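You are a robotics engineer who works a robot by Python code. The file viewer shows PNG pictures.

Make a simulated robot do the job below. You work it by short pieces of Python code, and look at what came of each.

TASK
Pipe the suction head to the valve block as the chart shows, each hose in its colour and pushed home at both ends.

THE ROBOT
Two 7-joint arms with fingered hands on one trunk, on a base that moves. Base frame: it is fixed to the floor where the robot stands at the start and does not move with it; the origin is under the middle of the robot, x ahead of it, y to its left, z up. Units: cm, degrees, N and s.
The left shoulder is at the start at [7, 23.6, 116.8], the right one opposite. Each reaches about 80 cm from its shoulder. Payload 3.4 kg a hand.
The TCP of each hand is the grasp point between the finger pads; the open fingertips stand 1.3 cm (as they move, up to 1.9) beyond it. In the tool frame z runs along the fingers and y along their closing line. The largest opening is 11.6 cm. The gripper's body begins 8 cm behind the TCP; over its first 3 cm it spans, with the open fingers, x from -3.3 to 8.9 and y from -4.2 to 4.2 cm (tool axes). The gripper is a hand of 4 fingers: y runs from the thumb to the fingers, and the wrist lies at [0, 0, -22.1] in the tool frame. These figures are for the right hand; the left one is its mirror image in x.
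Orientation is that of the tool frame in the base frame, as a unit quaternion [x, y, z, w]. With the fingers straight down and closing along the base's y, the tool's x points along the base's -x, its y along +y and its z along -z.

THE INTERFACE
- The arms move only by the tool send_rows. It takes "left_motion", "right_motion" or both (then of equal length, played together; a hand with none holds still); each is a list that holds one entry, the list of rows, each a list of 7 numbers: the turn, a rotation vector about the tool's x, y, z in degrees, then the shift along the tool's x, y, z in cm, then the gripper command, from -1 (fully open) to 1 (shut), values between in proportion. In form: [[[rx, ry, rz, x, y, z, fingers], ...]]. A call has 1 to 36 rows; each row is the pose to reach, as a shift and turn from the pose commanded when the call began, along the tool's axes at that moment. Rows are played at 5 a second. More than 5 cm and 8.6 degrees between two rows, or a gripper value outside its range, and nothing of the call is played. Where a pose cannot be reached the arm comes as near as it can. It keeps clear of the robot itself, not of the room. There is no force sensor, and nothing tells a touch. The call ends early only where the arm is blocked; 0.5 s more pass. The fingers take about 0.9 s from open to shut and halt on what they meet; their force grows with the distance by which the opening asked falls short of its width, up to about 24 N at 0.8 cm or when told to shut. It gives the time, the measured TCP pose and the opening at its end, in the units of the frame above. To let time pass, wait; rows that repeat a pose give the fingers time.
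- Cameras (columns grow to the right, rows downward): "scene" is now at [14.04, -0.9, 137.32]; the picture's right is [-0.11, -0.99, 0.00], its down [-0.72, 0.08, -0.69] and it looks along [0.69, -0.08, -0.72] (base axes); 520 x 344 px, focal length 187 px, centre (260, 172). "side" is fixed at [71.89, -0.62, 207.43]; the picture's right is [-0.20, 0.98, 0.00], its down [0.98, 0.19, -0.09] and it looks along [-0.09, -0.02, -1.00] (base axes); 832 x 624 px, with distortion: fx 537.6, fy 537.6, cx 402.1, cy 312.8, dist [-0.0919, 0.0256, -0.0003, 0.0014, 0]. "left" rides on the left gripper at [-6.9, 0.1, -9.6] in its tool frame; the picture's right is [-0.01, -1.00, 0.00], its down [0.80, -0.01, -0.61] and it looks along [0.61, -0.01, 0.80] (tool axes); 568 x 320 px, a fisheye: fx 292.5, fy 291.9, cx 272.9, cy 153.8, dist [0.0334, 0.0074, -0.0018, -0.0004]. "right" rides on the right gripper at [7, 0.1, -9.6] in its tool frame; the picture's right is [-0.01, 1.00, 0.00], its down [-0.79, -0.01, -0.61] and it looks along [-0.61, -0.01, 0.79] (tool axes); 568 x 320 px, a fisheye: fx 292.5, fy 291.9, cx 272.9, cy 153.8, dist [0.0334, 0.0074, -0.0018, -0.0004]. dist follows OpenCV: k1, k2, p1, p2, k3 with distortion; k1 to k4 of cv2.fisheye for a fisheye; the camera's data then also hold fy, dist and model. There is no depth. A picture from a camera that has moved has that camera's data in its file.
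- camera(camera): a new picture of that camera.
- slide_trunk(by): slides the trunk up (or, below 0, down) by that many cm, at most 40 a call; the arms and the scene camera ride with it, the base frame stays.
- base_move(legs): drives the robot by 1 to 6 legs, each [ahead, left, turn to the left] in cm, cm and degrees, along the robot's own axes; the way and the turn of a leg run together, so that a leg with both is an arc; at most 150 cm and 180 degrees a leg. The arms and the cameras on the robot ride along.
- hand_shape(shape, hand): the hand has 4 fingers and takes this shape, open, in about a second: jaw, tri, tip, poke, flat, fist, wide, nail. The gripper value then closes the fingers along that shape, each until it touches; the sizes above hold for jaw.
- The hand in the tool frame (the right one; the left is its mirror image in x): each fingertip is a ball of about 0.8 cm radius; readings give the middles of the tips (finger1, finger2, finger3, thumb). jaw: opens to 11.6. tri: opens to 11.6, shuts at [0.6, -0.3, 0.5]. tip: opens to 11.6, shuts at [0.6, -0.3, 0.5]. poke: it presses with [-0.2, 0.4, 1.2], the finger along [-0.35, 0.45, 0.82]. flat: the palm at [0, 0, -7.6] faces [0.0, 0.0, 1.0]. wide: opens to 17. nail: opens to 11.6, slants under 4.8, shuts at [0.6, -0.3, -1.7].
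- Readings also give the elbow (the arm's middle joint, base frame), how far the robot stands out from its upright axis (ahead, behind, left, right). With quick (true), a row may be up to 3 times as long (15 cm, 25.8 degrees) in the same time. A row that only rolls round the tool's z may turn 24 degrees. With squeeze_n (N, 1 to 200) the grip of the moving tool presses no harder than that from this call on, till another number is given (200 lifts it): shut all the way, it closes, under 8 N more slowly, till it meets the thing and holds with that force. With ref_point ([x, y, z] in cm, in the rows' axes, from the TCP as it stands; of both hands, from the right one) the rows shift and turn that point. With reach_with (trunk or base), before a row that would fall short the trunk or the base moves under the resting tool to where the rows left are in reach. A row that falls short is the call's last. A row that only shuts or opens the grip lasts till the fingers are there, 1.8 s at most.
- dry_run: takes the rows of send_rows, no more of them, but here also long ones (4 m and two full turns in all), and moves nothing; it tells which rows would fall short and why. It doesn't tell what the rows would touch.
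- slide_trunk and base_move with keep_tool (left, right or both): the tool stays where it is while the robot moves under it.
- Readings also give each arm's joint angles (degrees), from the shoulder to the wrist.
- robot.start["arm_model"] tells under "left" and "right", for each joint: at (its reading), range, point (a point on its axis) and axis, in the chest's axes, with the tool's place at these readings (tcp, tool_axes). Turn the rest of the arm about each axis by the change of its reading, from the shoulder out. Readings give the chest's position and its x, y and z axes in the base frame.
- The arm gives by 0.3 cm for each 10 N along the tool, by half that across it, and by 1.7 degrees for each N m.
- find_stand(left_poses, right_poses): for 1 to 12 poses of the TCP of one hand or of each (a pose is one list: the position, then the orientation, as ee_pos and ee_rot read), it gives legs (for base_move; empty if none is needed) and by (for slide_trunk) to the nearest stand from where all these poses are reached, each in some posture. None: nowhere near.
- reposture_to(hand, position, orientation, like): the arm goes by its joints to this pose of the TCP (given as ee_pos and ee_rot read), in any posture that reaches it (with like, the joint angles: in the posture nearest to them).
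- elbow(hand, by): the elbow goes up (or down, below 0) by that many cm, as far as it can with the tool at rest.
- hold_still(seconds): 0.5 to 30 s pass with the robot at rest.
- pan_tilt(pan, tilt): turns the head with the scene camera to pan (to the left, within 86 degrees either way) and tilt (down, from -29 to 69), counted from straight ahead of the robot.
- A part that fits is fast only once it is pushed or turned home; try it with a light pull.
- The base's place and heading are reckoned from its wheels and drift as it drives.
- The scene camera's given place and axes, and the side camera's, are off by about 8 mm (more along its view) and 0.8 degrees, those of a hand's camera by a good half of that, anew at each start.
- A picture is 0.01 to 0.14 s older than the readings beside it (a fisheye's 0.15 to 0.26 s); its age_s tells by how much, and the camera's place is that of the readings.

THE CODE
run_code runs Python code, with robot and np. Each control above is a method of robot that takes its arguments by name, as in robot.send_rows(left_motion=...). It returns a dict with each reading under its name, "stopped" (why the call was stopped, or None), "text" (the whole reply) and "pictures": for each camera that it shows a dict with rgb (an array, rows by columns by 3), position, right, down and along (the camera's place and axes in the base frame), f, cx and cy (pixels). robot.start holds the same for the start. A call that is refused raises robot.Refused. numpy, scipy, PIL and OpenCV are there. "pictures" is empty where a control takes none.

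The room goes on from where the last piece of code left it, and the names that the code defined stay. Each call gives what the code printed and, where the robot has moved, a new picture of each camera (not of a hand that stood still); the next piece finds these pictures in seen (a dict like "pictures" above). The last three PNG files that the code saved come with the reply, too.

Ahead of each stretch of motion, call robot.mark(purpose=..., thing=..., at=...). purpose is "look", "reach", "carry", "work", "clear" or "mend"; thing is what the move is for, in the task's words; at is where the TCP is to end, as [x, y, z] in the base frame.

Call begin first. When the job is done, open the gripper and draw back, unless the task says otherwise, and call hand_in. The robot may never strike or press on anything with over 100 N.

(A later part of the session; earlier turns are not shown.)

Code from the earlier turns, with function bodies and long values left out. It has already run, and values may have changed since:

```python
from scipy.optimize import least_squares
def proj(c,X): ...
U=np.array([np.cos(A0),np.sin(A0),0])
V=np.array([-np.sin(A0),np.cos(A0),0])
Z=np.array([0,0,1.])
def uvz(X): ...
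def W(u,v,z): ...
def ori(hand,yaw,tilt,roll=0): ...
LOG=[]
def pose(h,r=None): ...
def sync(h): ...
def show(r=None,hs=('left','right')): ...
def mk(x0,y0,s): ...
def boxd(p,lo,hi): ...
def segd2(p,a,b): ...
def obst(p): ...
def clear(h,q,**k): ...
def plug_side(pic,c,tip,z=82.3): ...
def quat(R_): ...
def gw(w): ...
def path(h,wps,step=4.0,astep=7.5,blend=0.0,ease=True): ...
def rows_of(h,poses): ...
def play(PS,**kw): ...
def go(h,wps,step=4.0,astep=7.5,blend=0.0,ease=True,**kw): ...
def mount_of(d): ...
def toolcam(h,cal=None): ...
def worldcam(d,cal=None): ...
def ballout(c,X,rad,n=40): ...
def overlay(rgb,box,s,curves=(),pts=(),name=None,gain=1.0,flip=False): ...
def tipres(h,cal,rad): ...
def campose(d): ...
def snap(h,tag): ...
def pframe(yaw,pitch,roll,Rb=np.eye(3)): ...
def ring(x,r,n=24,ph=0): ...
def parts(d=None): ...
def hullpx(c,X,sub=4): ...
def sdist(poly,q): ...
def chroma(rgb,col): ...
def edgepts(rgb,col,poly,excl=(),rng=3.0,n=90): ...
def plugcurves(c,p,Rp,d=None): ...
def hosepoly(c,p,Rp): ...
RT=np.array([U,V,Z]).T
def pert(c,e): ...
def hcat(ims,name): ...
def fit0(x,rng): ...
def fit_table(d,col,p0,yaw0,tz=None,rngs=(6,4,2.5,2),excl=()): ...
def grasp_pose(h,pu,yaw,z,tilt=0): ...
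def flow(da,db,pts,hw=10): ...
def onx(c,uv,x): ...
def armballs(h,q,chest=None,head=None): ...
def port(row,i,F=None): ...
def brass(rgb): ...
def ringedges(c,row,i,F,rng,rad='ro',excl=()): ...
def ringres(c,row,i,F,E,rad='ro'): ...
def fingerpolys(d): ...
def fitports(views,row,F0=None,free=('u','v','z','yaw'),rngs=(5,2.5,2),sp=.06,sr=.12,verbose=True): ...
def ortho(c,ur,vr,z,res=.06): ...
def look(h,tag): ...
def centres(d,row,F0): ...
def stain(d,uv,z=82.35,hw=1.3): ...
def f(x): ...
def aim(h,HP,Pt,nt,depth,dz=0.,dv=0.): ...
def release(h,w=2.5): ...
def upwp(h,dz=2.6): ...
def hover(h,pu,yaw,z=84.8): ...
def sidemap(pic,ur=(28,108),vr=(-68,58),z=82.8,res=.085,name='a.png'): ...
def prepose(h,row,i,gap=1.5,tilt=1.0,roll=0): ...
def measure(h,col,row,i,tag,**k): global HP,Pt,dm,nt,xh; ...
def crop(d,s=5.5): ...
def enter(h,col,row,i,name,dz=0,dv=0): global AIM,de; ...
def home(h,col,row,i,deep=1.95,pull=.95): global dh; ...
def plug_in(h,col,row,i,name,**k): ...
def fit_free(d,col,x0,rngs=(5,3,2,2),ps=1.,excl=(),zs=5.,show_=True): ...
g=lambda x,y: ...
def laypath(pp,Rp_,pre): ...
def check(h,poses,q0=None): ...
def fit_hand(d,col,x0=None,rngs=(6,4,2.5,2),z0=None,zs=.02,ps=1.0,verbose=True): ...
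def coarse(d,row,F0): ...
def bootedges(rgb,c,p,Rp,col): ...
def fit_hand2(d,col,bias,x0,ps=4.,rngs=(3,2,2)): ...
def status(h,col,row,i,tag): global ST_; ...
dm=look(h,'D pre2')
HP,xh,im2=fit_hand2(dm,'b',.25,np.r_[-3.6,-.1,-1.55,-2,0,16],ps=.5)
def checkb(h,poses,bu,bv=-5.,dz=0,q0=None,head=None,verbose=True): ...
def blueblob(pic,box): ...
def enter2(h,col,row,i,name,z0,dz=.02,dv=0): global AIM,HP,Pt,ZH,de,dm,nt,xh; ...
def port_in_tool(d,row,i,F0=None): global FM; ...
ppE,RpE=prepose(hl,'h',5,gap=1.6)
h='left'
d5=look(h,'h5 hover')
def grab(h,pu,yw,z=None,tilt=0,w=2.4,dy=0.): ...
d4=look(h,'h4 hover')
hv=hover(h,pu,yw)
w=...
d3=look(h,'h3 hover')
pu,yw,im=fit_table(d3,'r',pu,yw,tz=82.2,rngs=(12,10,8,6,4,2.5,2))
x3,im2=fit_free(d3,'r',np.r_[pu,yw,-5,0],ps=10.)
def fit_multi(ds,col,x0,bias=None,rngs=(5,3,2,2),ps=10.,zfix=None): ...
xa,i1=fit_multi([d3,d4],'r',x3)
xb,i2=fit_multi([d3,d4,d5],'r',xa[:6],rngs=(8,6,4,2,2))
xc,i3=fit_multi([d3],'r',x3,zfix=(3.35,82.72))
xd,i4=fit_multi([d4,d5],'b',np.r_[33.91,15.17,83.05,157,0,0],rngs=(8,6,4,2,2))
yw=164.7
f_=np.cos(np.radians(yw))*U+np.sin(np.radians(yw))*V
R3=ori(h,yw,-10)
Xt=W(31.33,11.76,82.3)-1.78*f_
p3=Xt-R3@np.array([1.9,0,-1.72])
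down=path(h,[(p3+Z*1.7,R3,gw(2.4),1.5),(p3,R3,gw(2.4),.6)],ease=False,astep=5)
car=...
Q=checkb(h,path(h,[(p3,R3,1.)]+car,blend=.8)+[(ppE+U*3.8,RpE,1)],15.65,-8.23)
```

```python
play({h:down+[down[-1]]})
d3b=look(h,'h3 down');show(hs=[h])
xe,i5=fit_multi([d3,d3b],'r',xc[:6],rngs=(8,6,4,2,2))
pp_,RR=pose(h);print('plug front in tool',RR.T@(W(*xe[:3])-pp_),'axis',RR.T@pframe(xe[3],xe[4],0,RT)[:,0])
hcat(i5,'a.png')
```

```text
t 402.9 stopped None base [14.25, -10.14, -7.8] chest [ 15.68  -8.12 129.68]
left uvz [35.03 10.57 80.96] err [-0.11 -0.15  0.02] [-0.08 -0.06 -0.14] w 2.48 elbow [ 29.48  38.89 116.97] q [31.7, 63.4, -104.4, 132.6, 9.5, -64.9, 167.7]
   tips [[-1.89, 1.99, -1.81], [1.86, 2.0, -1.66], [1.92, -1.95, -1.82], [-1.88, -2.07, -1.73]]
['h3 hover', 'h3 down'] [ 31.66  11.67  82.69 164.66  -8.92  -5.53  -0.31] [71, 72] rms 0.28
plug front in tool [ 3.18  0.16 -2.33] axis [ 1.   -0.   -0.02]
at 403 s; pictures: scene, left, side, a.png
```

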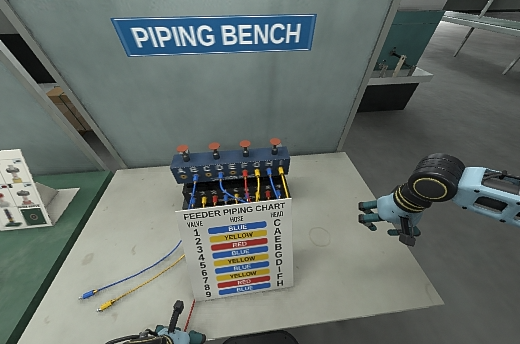

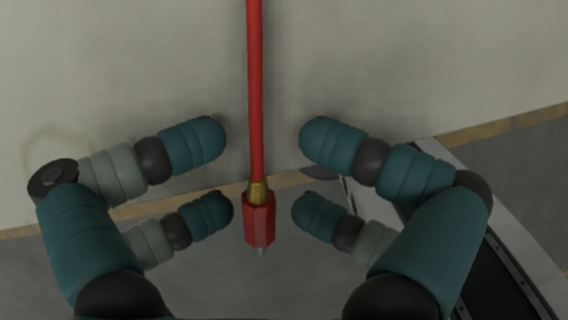

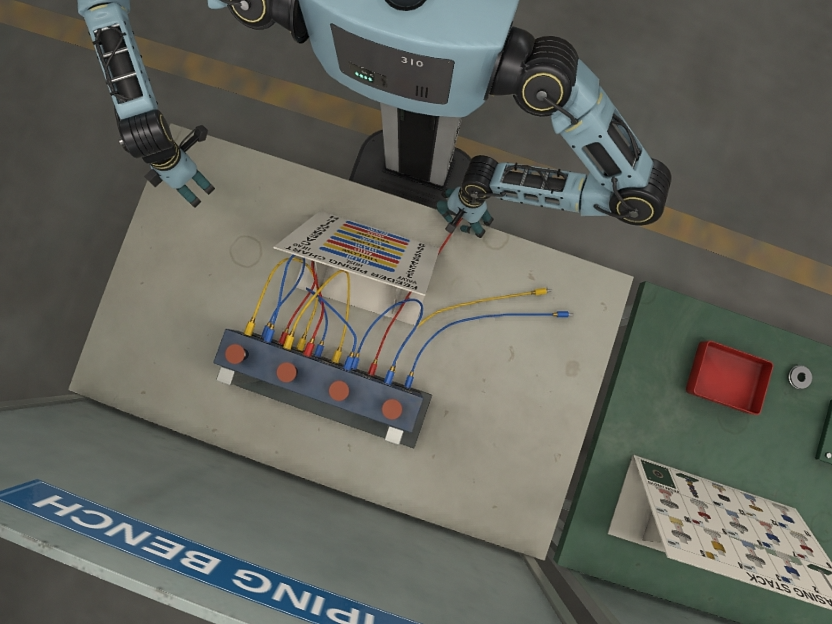

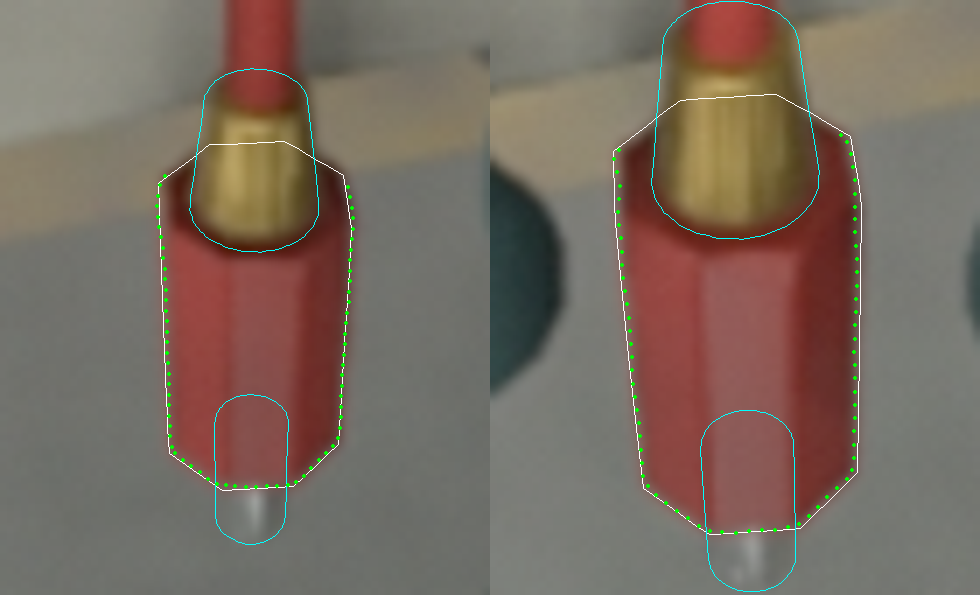

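```python
for b in (.2,.35,.5): H2,x2,im2=fit_hand2(d3b,'r',b,np.r_[3.6,.1,-1.9,0,0,-4],ps=3.)
for i in (8,9,10,11,13):
    d=LOG[i]
    if i>=9: H2,x2,im2=fit_hand2(d,'r',.35,np.r_[3.7,0,-1.9,0,0,0],ps=3.,rngs=(8,5,3,2,2))
hcat([overlay(d['pic']['rgb'],(215,160,310,270),5,gain=1.4) for d in (LOG[9],LOG[10],d3b)],'a.png')
```

```text
h3 down [ 3.63  0.14 -1.99  0.26  3.63 -5.43] n 104 rms 0.15 tip [ 5.07  0.13 -2.09] sd [0.04 0.01 0.02 0.2  0.89 1.1 ]
h3 down [ 3.71  0.15 -1.93  0.27  4.16 -5.59] n 105 rms 0.16 tip [ 5.16  0.14 -2.04] sd [0.04 0.01 0.02 0.2  0.84 1.13]
h3 down [ 3.8   0.15 -1.86  0.3   4.21 -5.39] n 104 rms 0.16 tip [ 5.25  0.14 -1.97] sd [0.04 0.01 0.03 0.2  0.93 1.2 ]
nail down [ 3.69  0.03 -1.81 -0.26 -1.21  1.6 ] n 103 rms 0.32 tip [ 5.14  0.04 -1.78] sd [0.04 0.01 0.03 0.22 0.84 1.03]
nail shut [ 4.02 -0.   -1.66  0.44  4.78  1.26] n 85 rms 0.56 tip [ 5.46 -0.02 -1.78] sd [0.06 0.01 0.04 0.32 1.64 1.37]
nail lifted [ 4.24 -0.02 -1.59  0.55  4.41  1.29] n 66 rms 0.49 tip [ 5.68 -0.03 -1.7 ] sd [0.11 0.01 0.07 0.4  2.26 1.77]
pre v3 [ 3.65 -0.04 -1.99  0.14  1.5   0.25] n 64 rms 0.37 tip [ 5.1  -0.04 -2.03] sd [0.07 0.01 0.04 0.38 1.24 1.31]
at 403 s; pictures: a.png
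```

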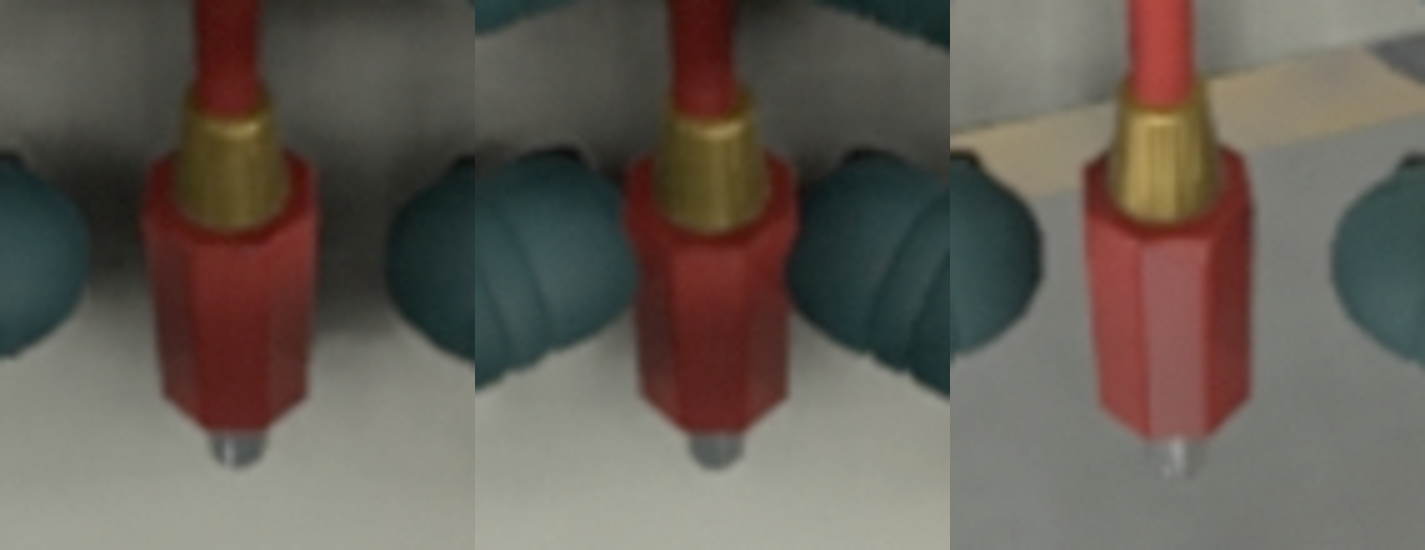

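```python
r=play({h:[(p3,R3,1.0),(p3,R3,1.0)]},squeeze_n=5);print(r[h+'_fingertips'])
robot.mark(purpose='carry',thing='red hose 3 to head port E',at=ppE.tolist())
go(h,car[:5],blend=.8)
d=look(h,'h3 mid');show(hs=[h])
H_,x_,im=fit_hand(d,'r');H2,x2,im2=fit_hand2(d,'r',.35,x_,ps=4.);hcat([im,im2],'a.png')
```

```text
[[-1.83, 0.93, -1.71], [1.92, 1.2, -1.7], [1.92, -1.33, -1.87], [-1.91, -0.74, -1.7]]
t 410.9 stopped None base [14.25, -10.14, -7.8] chest [ 15.76  -8.06 129.59]
left uvz [ 68.75  12.83 104.64] err [-0.25 -0.17  0.14] [-0.15 -0.18 -0.16] w 0.23 elbow [ 44.36  32.02 125.88] q [79.9, 42.5, -80.7, 87.2, 81.5, -91.2, -31.0]
   tips [[-1.89, 0.87, -1.68], [1.92, 1.2, -1.7], [1.88, -1.27, -1.7], [-1.91, -0.74, -1.7]]
in hand [ 3.54 -0.02 -1.93  0.92  0.09 -1.93  0.1 ] n 60 rms 0.27 tip [ 4.99 -0.04 -1.94]
h3 mid [ 3.69 -0.02 -1.83  1.11  1.42 -1.36] n 62 rms 0.35 tip [ 5.14 -0.04 -1.87] sd [0.08 0.01 0.05 0.44 1.42 1.39]
at 411 s; pictures: scene, left, side, a.png
```

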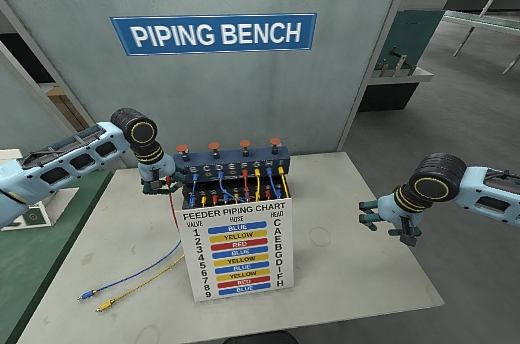

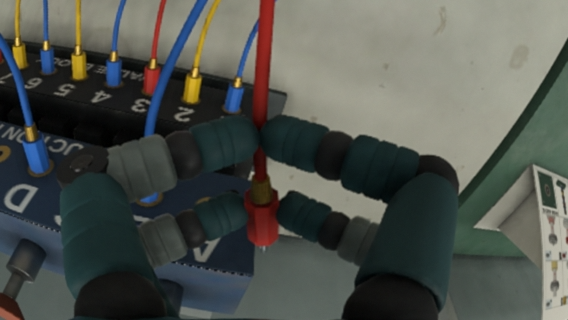

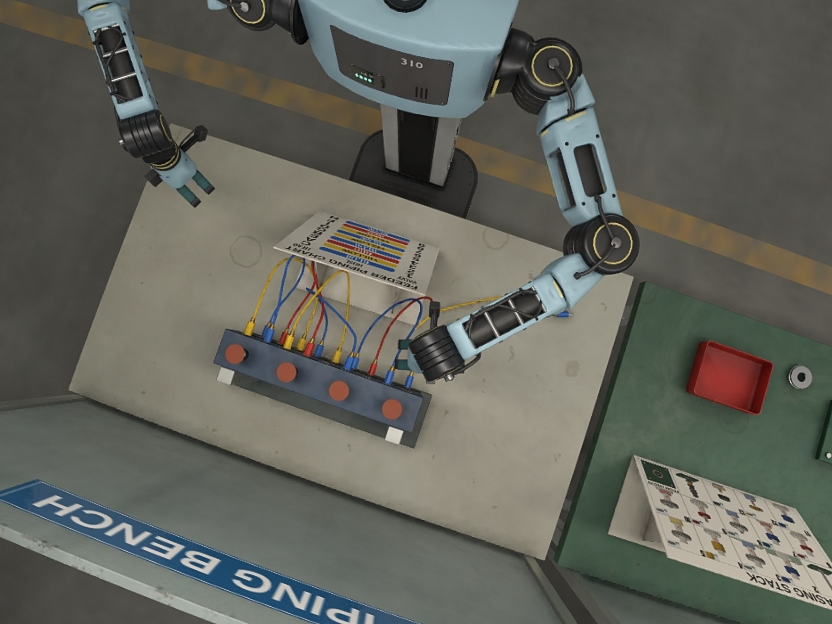

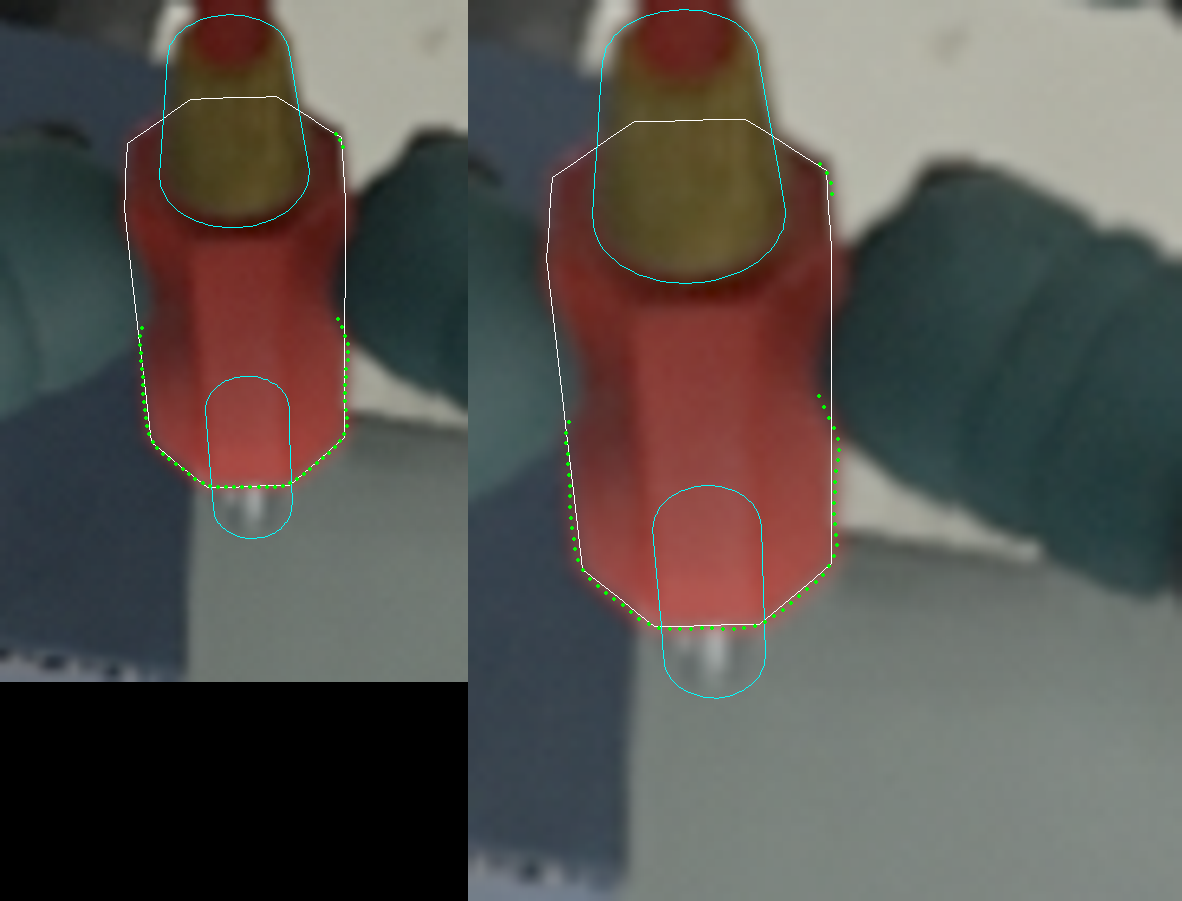

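```python
ppE,RpE=prepose(h,'h',5,gap=1.25)
w=[(W(69.5,1,105),ori(h,2,1),1.,3.),(ppE+Z*3.8+V*.3,RpE,1.,2.),(ppE,RpE,1.,1.3)]
go(h,w,blend=.8)
measure(h,'r','h',5,'E pre')
for b in (.3,.45): H2,x2,im2=fit_hand2(dm,'r',b,xh,ps=.5)
L=[LOG[13]]+[d for d in LOG if d['h']=='left' and (d['tag'].startswith('pre') or d['tag'].endswith('pre')) and d['tag']!='pressed'][-3:]
hcat([overlay(d['pic']['rgb'],(238,160,292,270),6.5,gain=1.6) for d in L],'b.png');print([d['tag'] for d in L])
```

```text
t 417.2 stopped None base [14.25, -10.14, -7.8] chest [ 15.82  -8.23 129.7 ]
left uvz [ 69.75  -5.95 100.59] err [-0.14 -0.13  0.21] [-0.16  0.07 -0.04] w 0.23 elbow [ 49.13  17.69 124.37] q [77.8, 10.3, -84.1, 65.6, 76.7, -87.6, -35.4]
   tips [[-1.89, 0.87, -1.68], [1.92, 1.2, -1.7], [1.88, -1.27, -1.7], [-1.91, -0.74, -1.7]]
in hand [ 3.53 -0.07 -1.94  1.53  0.35  0.83  0.3 ] n 61 rms 0.32 tip [ 4.98 -0.11 -1.95]
{'u': (np.float64(76.122), np.float64(0.036)), 'v': (np.float64(-5.658), np.float64(0.022)), 'zh': (np.float64(102.446), np.float64(0.057))} [(0, 1, 36), (0, 5, 32), (0, 6, 17), (0, 9, 13)] rms 0.37
[[-0.    0.   -0.   -0.01  0.33 -0.26]]
port in tool [ 6.42 -0.25 -1.74] [1.   0.01 0.02] port-tip (uvz) [ 1.45  0.13 -0.18]
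E pre [ 3.49 -0.07 -1.97  1.42  0.06  1.15] n 62 rms 0.34 tip [ 4.94 -0.1  -1.97] sd [0.05 0.01 0.03 0.42 0.48 1.14]
E pre [ 3.56 -0.07 -1.91  1.56  0.16  0.54] n 61 rms 0.34 tip [ 5.01 -0.11 -1.91] sd [0.06 0.01 0.04 0.42 0.51 1.21]
['pre v3', 'G pre', 'B pre', 'E pre']
at 417 s; pictures: scene, left, side, a.png, b.png
```

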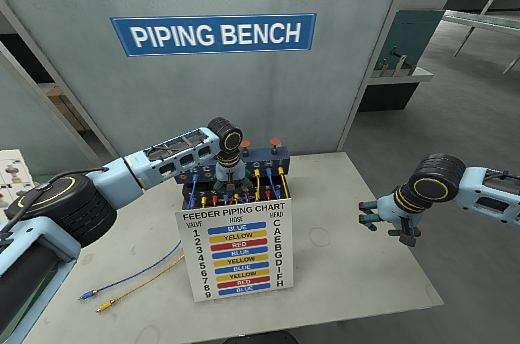

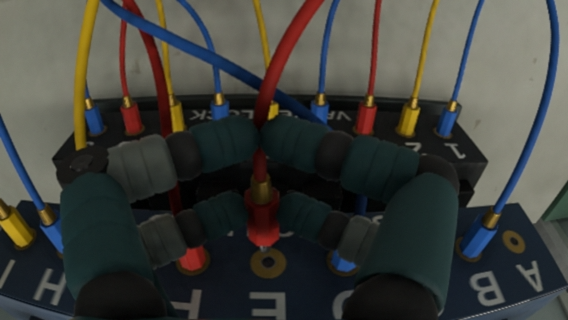

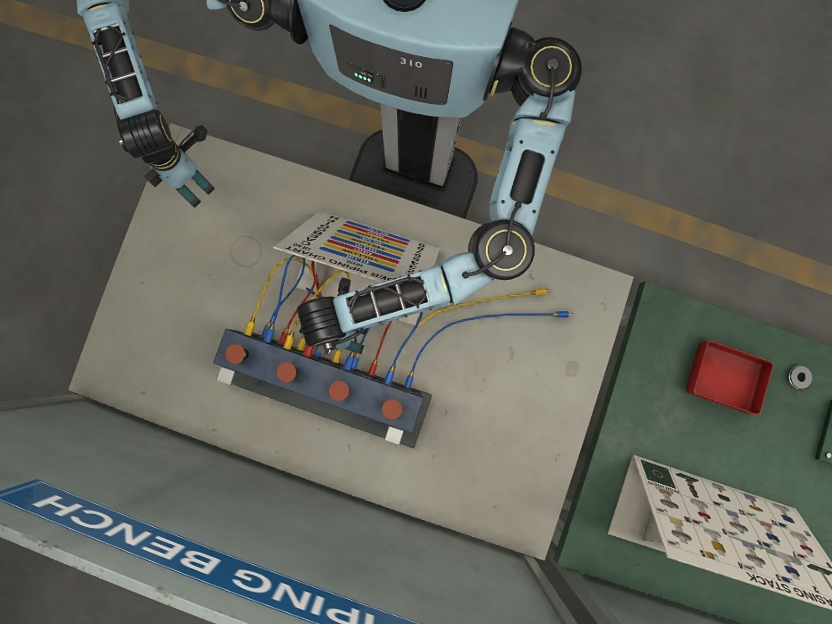

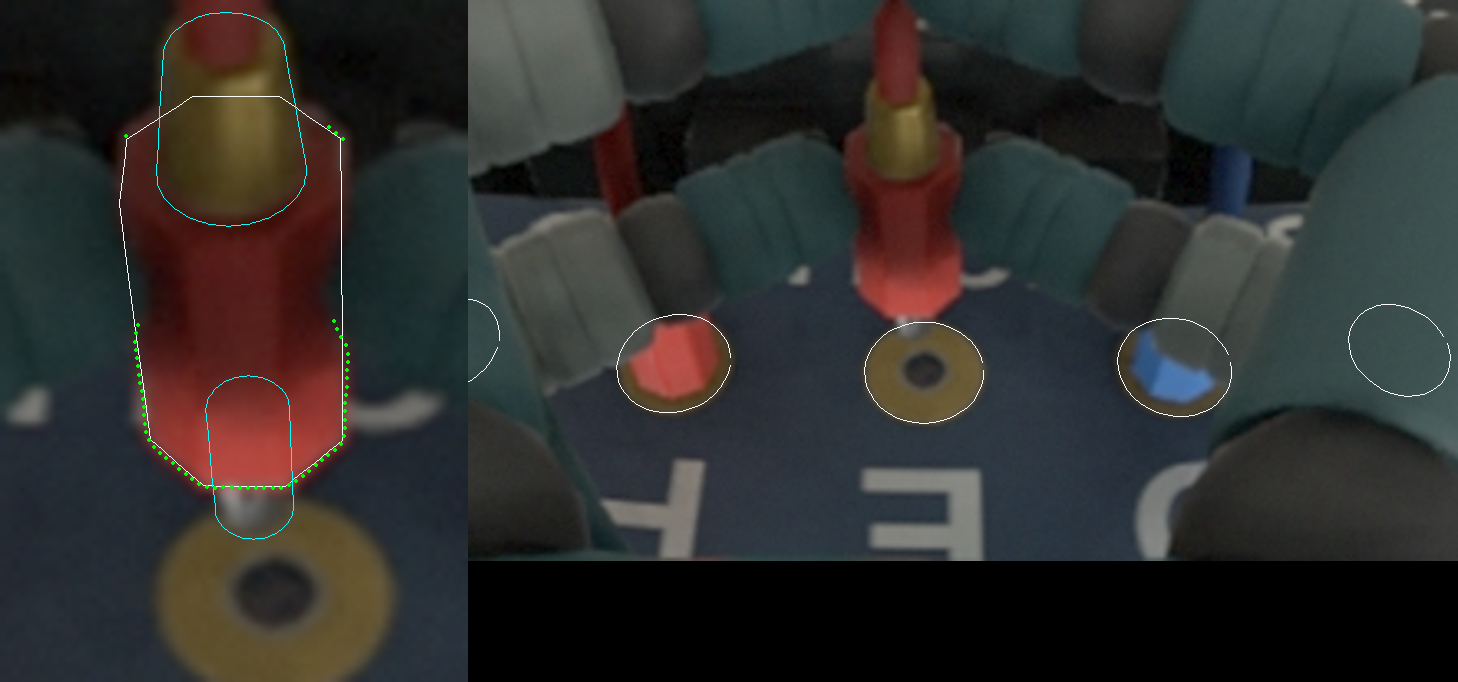

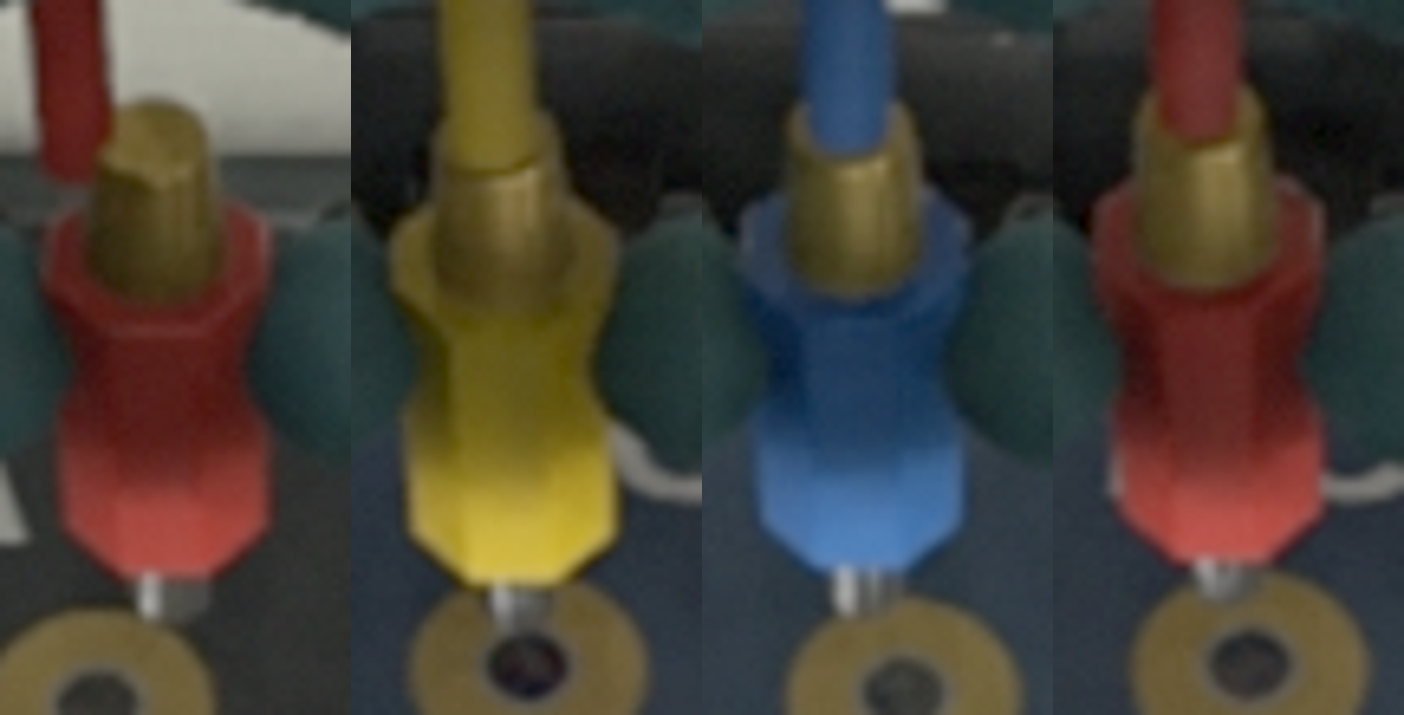

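```python
ok=enter2(h,'r','h',5,'red hose 3 into head port E',-1.91,dz=.03)
print(ok)
if ok: home(h,'r','h',5,deep=2.05,pull=1.0)
```

```text
near: port-tip [ 0.34 -0.04 -0.1 ] [(1, 36), (5, 25), (9, 12)] hand err [-0.14  0.03  0.17] fit [ 3.53 -0.06 -1.93  1.24  0.65  0.31  0.39]
enter front [ 3.47 -0.06 -1.92] yaw/pitch/roll/bias [ 1.96  0.21 -0.    0.41] port [ 4.43 -0.1  -1.91] gap 0.96 shift 0.06 [(1, 36), (5, 17), (9, 11)] err [-0.31 -0.06  0.2 ] tips [[1.92, 1.2, -1.7], [1.88, -1.27, -1.7]]
True
pressed err [-0.78  0.01  0.11]
pulled front [ 3.65 -0.02 -1.92] yaw/pitch/roll/bias [0.37 0.16 1.81 0.31] port [ 3.68  0.01 -1.91] gap 0.03 shift 0.13 [(1, 36), (9, 13)] err [ 0.16 -0.06  0.29] tips [[1.88, 1.23, -1.62], [1.95, -1.34, -1.8]]
at 426 s; pictures: scene, left, side, a.png
```

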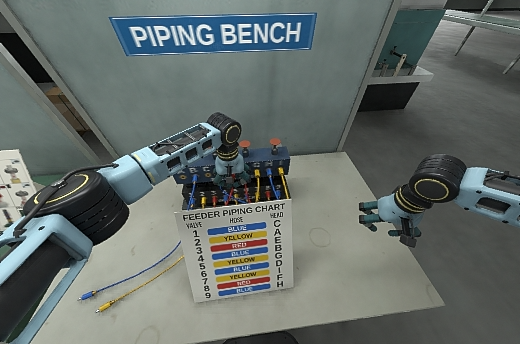

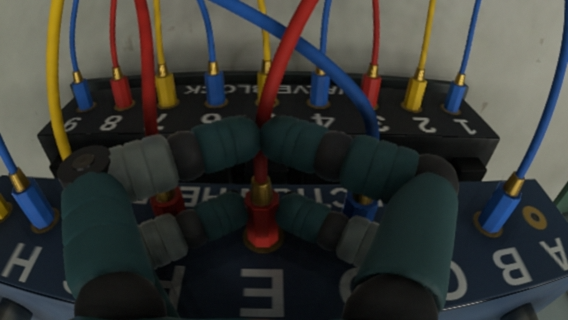

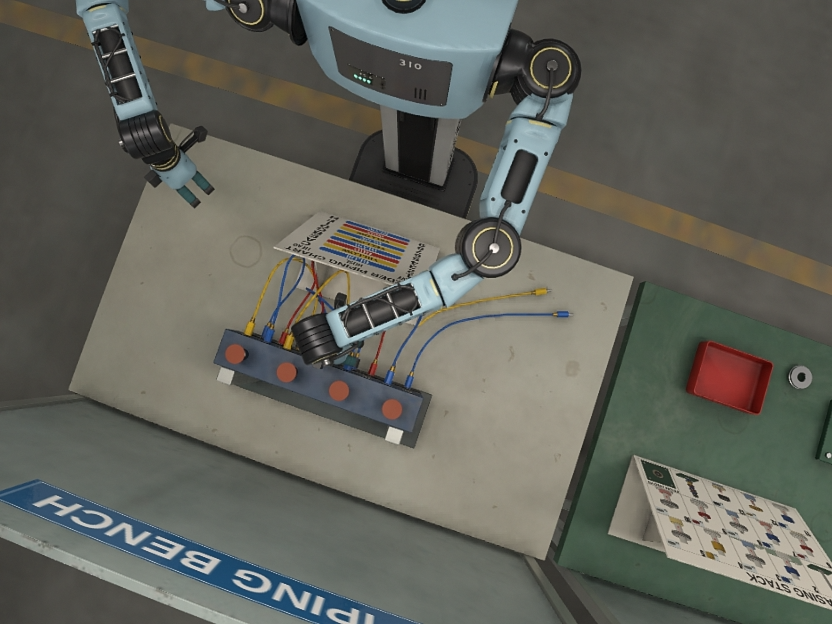

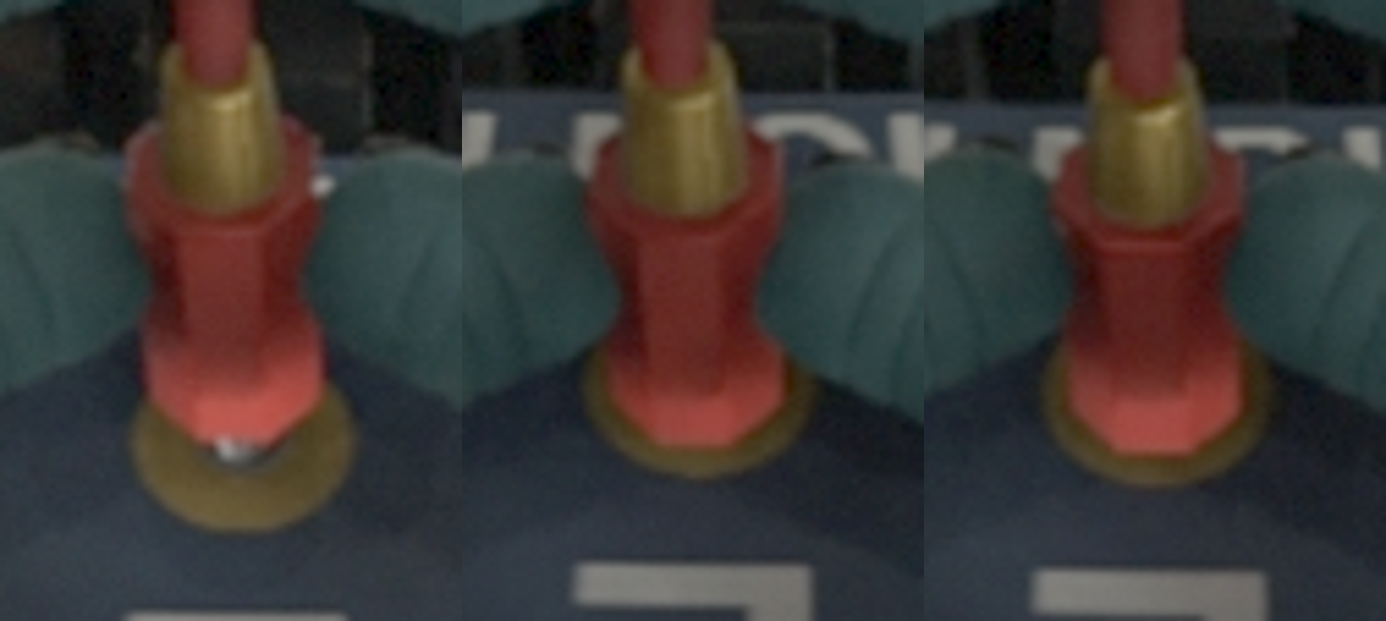

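```python
ZH=None
pu=(48.4,41.9);yw=107;hv=hover(h,pu,yw)
robot.mark(purpose='clear',thing='red hose 3 at head port E',at=upwp(h,3.8)[0].tolist())
release(h,1.85)
w=[upwp(h,3.8),(W(69.6,2,106.3),ori(h,2,1),gw(2.6)),(W(68,17,105),ori(h,22,0),gw(2.6)),(W(59,30,97),ori(h,72,0),gw(2.6)),(hv[0]+Z*3+U*1.5-V*1.5,ori(h,yw-4,0),gw(2.6),3.5),(hv[0],hv[1],gw(2.6),2.5)]
Q=checkb(h,path(h,w,blend=.8),15.8,-8.2)
robot.mark(purpose='reach',thing='blue hose 1, free plug',at=hv[0].tolist())
go(h,w,blend=.8)
d1=look(h,'h1 hover');show(hs=[h])
pu,yw,im=fit_table(d1,'b',pu,yw,tz=82.35,rngs=(10,8,6,4,2.5,2))
hcat([im],'a.png')
```

```text
15.8 -8.2 0 ikerr 0.00 margin [ 89.  28.  57.  40.  83.  21. 129.] (0.3, 'head', 'knuckle', (np.float64(73.0), np.float64(-6.0), np.float64(101.0)))
t 432.6 stopped None base [14.25, -10.14, -7.8] chest [ 15.73  -8.01 129.78]
left uvz [49.44 38.25 84.85] err [-0.04 -0.11  0.05] [-0.25  0.03 -0.26] w 2.51 elbow [ 26.28  42.62 126.41] q [48.5, 85.7, -88.8, 99.1, 79.0, -50.9, 34.0]
   tips [[-1.91, 2.12, -1.74], [1.9, 2.1, -1.71], [1.88, -2.17, -1.69], [-1.89, -2.09, -1.69]]
plug [48.74 41.63 83.04] yaw 108.2 roll 3.9 n 73 rms 0.27
at 433 s; pictures: scene, left, side, a.png
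```

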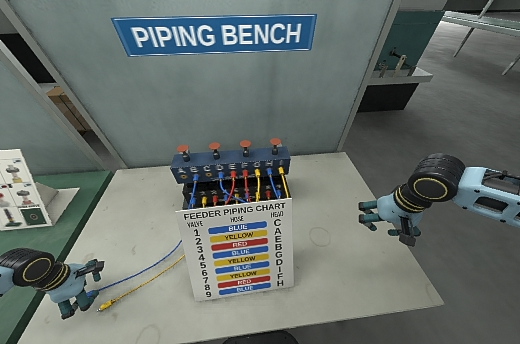

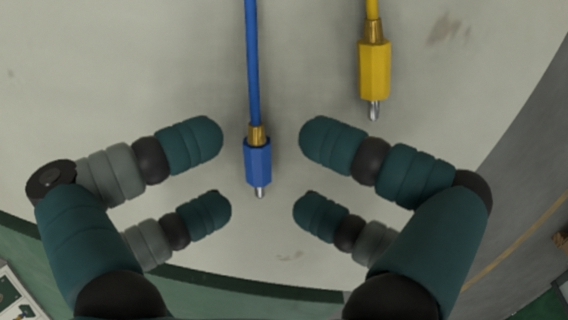

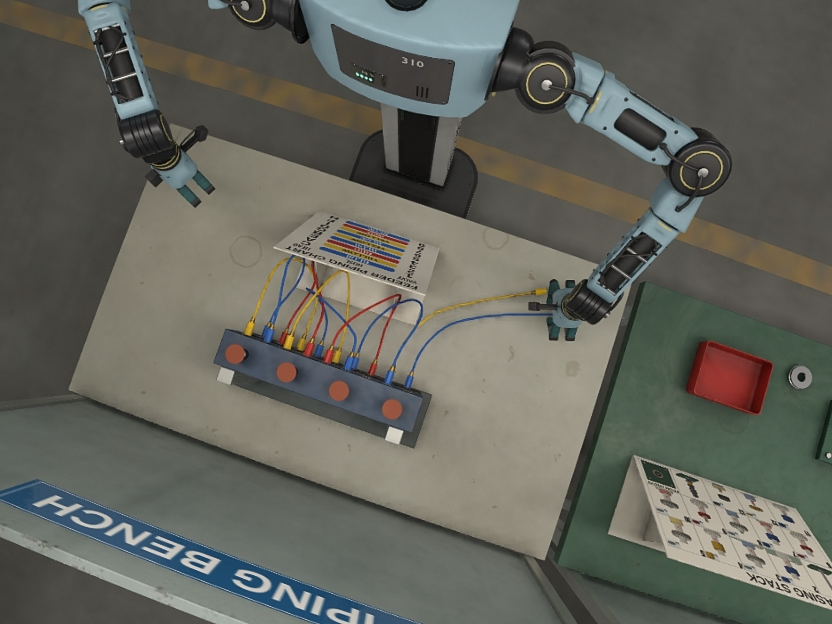

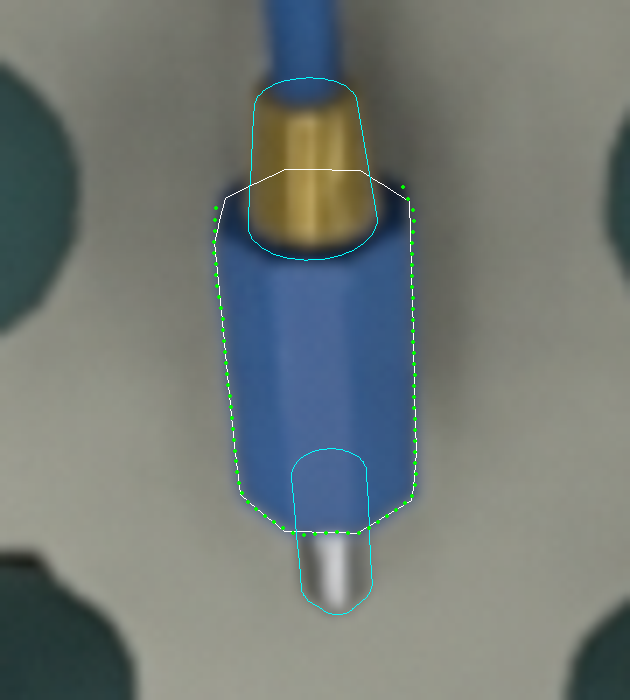

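```python
ppC,RpC=prepose(h,'h',3,gap=1.4)
p,R_=grab(h,pu,yw,w=2.15)
car=[(p+Z*2.4,R_,1.,.9),(W(55,35,90),ori(h,92,0),1.,3.5),(W(64,27,99),ori(h,50,0),1.,3.5),(W(69.2,16,104.3),ori(h,13,1),1.,3.5),(W(69.6,6.5,104.8),ori(h,2,1),1.,3.),(ppC+Z*3.6+V*.3,RpC,1.,2.),(ppC,RpC,1.,1.3)]
check(h,path(h,car,blend=.8))
robot.mark(purpose='carry',thing='blue hose 1 to head port C',at=ppC.tolist())
go(h,car,blend=.8)
measure(h,'b','h',3,'C pre')
for b in (.3,.45): H2,x2,im2=fit_hand2(dm,'b',b,xh,ps=.5)
L=[d for d in LOG if d['h']=='left' and (d['tag'].startswith('pre') or d['tag'].endswith('pre')) and d['tag']!='pressed'][-5:]
hcat([overlay(d['pic']['rgb'],(238,160,292,270),5.5,gain=1.6) for d in L],'b.png');print([d['tag'] for d in L])
```

```text
shut: err [-0.06 -0.14  0.11] tips [[-1.94, 0.81, -1.68], [1.93, 1.33, -1.78], [1.79, -1.33, -1.82], [-1.88, -0.73, -1.62]]
n 25 ikerr 0.0 worst [((1.0, 'head', 'pin'), [69.8, 2.6, 100.4]), ((1.0, 'head', 'pin'), [69.8, 2.6, 101.0])] qend [ 76.  25. -83.  76.  77. -88. -40.] elbow [ 47.99  24.21 124.01]
t 442.2 stopped None base [14.25, -10.14, -7.8] chest [ 15.78  -8.16 129.78]
left uvz [ 69.72   2.45 100.53] err [-0.08 -0.13  0.15] [-0.04 -0.15  0.19] w 0.27 elbow [ 47.9   24.08 124.12] q [77.4, 25.3, -84.2, 77.1, 77.9, -87.0, -38.6]
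   tips [[-1.94, 0.81, -1.68], [1.93, 1.33, -1.78], [1.79, -1.33, -1.82], [-1.88, -0.73, -1.62]]
in hand [ 3.7   0.01 -1.94  0.53  0.3   0.04  0.34] n 63 rms 0.22 tip [ 5.15 -0.   -1.95]
{'u': (np.float64(76.11), np.float64(0.083)), 'v': (np.float64(-5.68), np.float64(0.083)), 'zh': (np.float64(102.479), np.float64(0.068))} [(0, 3, 31), (0, 7, 8)] rms 0.32
[[-0.   -0.    0.    0.05  0.32 -0.22]]
port in tool [ 6.48 -0.2  -1.84] [1.   0.01 0.02] port-tip (uvz) [ 1.33  0.19 -0.08]
C pre [ 3.64  0.01 -1.98  0.43  0.01  0.59] n 62 rms 0.24 tip [ 5.09 -0.   -1.98] sd [0.05 0.01 0.04 0.43 0.46 1.29]
C pre [ 3.72  0.01 -1.92  0.52  0.19  0.06] n 62 rms 0.24 tip [ 5.17 -0.   -1.93] sd [0.06 0.01 0.04 0.41 0.5  1.33]
['pre v1', 'G pre', 'B pre', 'E pre', 'C pre']
at 442 s; pictures: scene, left, side, a.png, b.png
```

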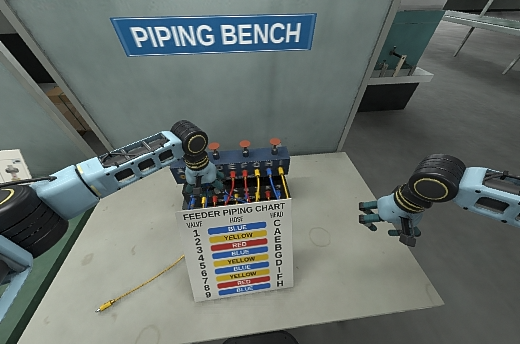

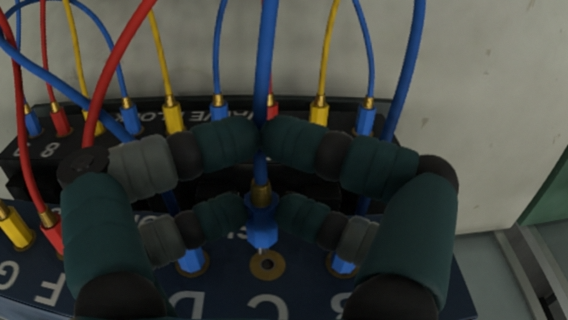

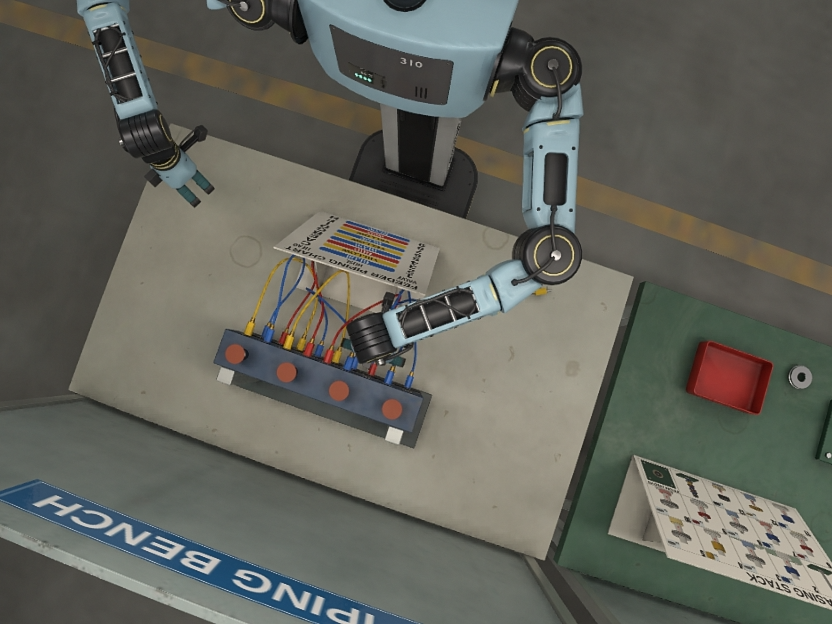

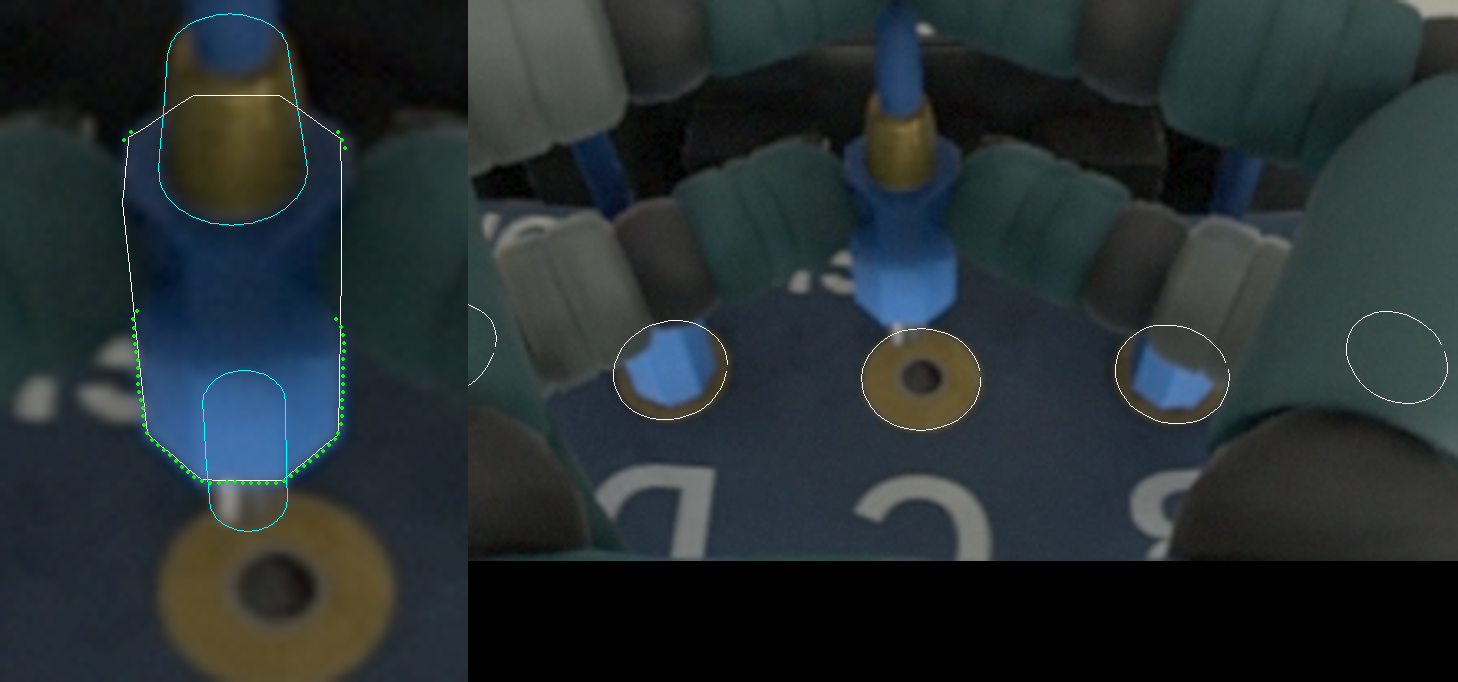

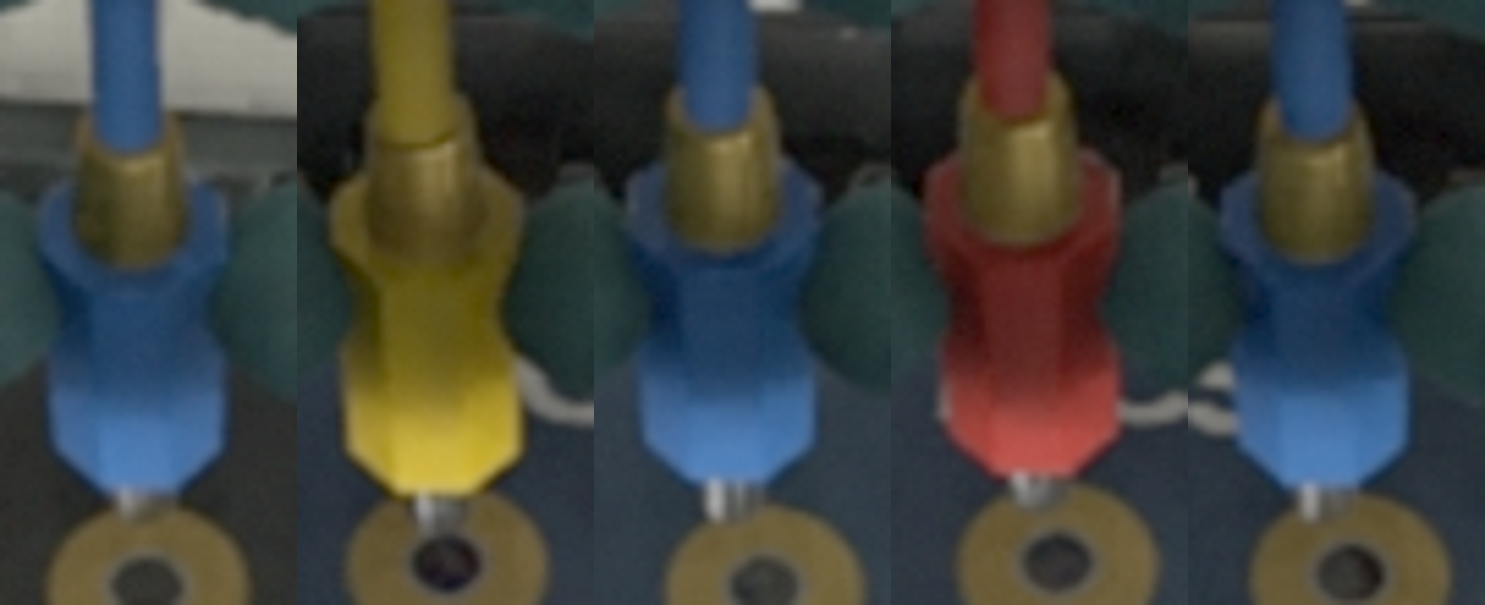

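```python
ok=enter2(h,'b','h',3,'blue hose 1 into head port C',-1.93,dz=.01)
print(ok)
if ok: home(h,'b','h',3,deep=2.05,pull=1.0)
```

```text
near: port-tip [ 0.32 -0.02 -0.06] [(3, 26), (7, 8)] hand err [-0.21 -0.19  0.04] fit [ 3.69  0.01 -1.94  0.54  0.37  0.39  0.39]
enter front [ 3.63 -0.01 -1.94] yaw/pitch/roll/bias [0.88 0.27 1.53 0.31] port [ 4.62 -0.02 -1.88] gap 0.99 shift 0.07 [(3, 8), (7, 10)] err [-0.3  -0.08  0.05] tips [[1.93, 1.33, -1.78], [1.79, -1.33, -1.82]]
True
pressed err [-0.65 -0.03  0.07]
pulled front [ 3.81 -0.01 -1.93] yaw/pitch/roll/bias [2.27 0.08 1.12 0.18] port [ 3.63 -0.39 -2.01] gap -0.18 shift 0.12 [(6, 8), (7, 9)] err [ 0.11 -0.05  0.06] tips [[1.91, 1.32, -1.8], [1.93, -1.28, -1.79]]
at 448 s; pictures: scene, left, side, a.png
```

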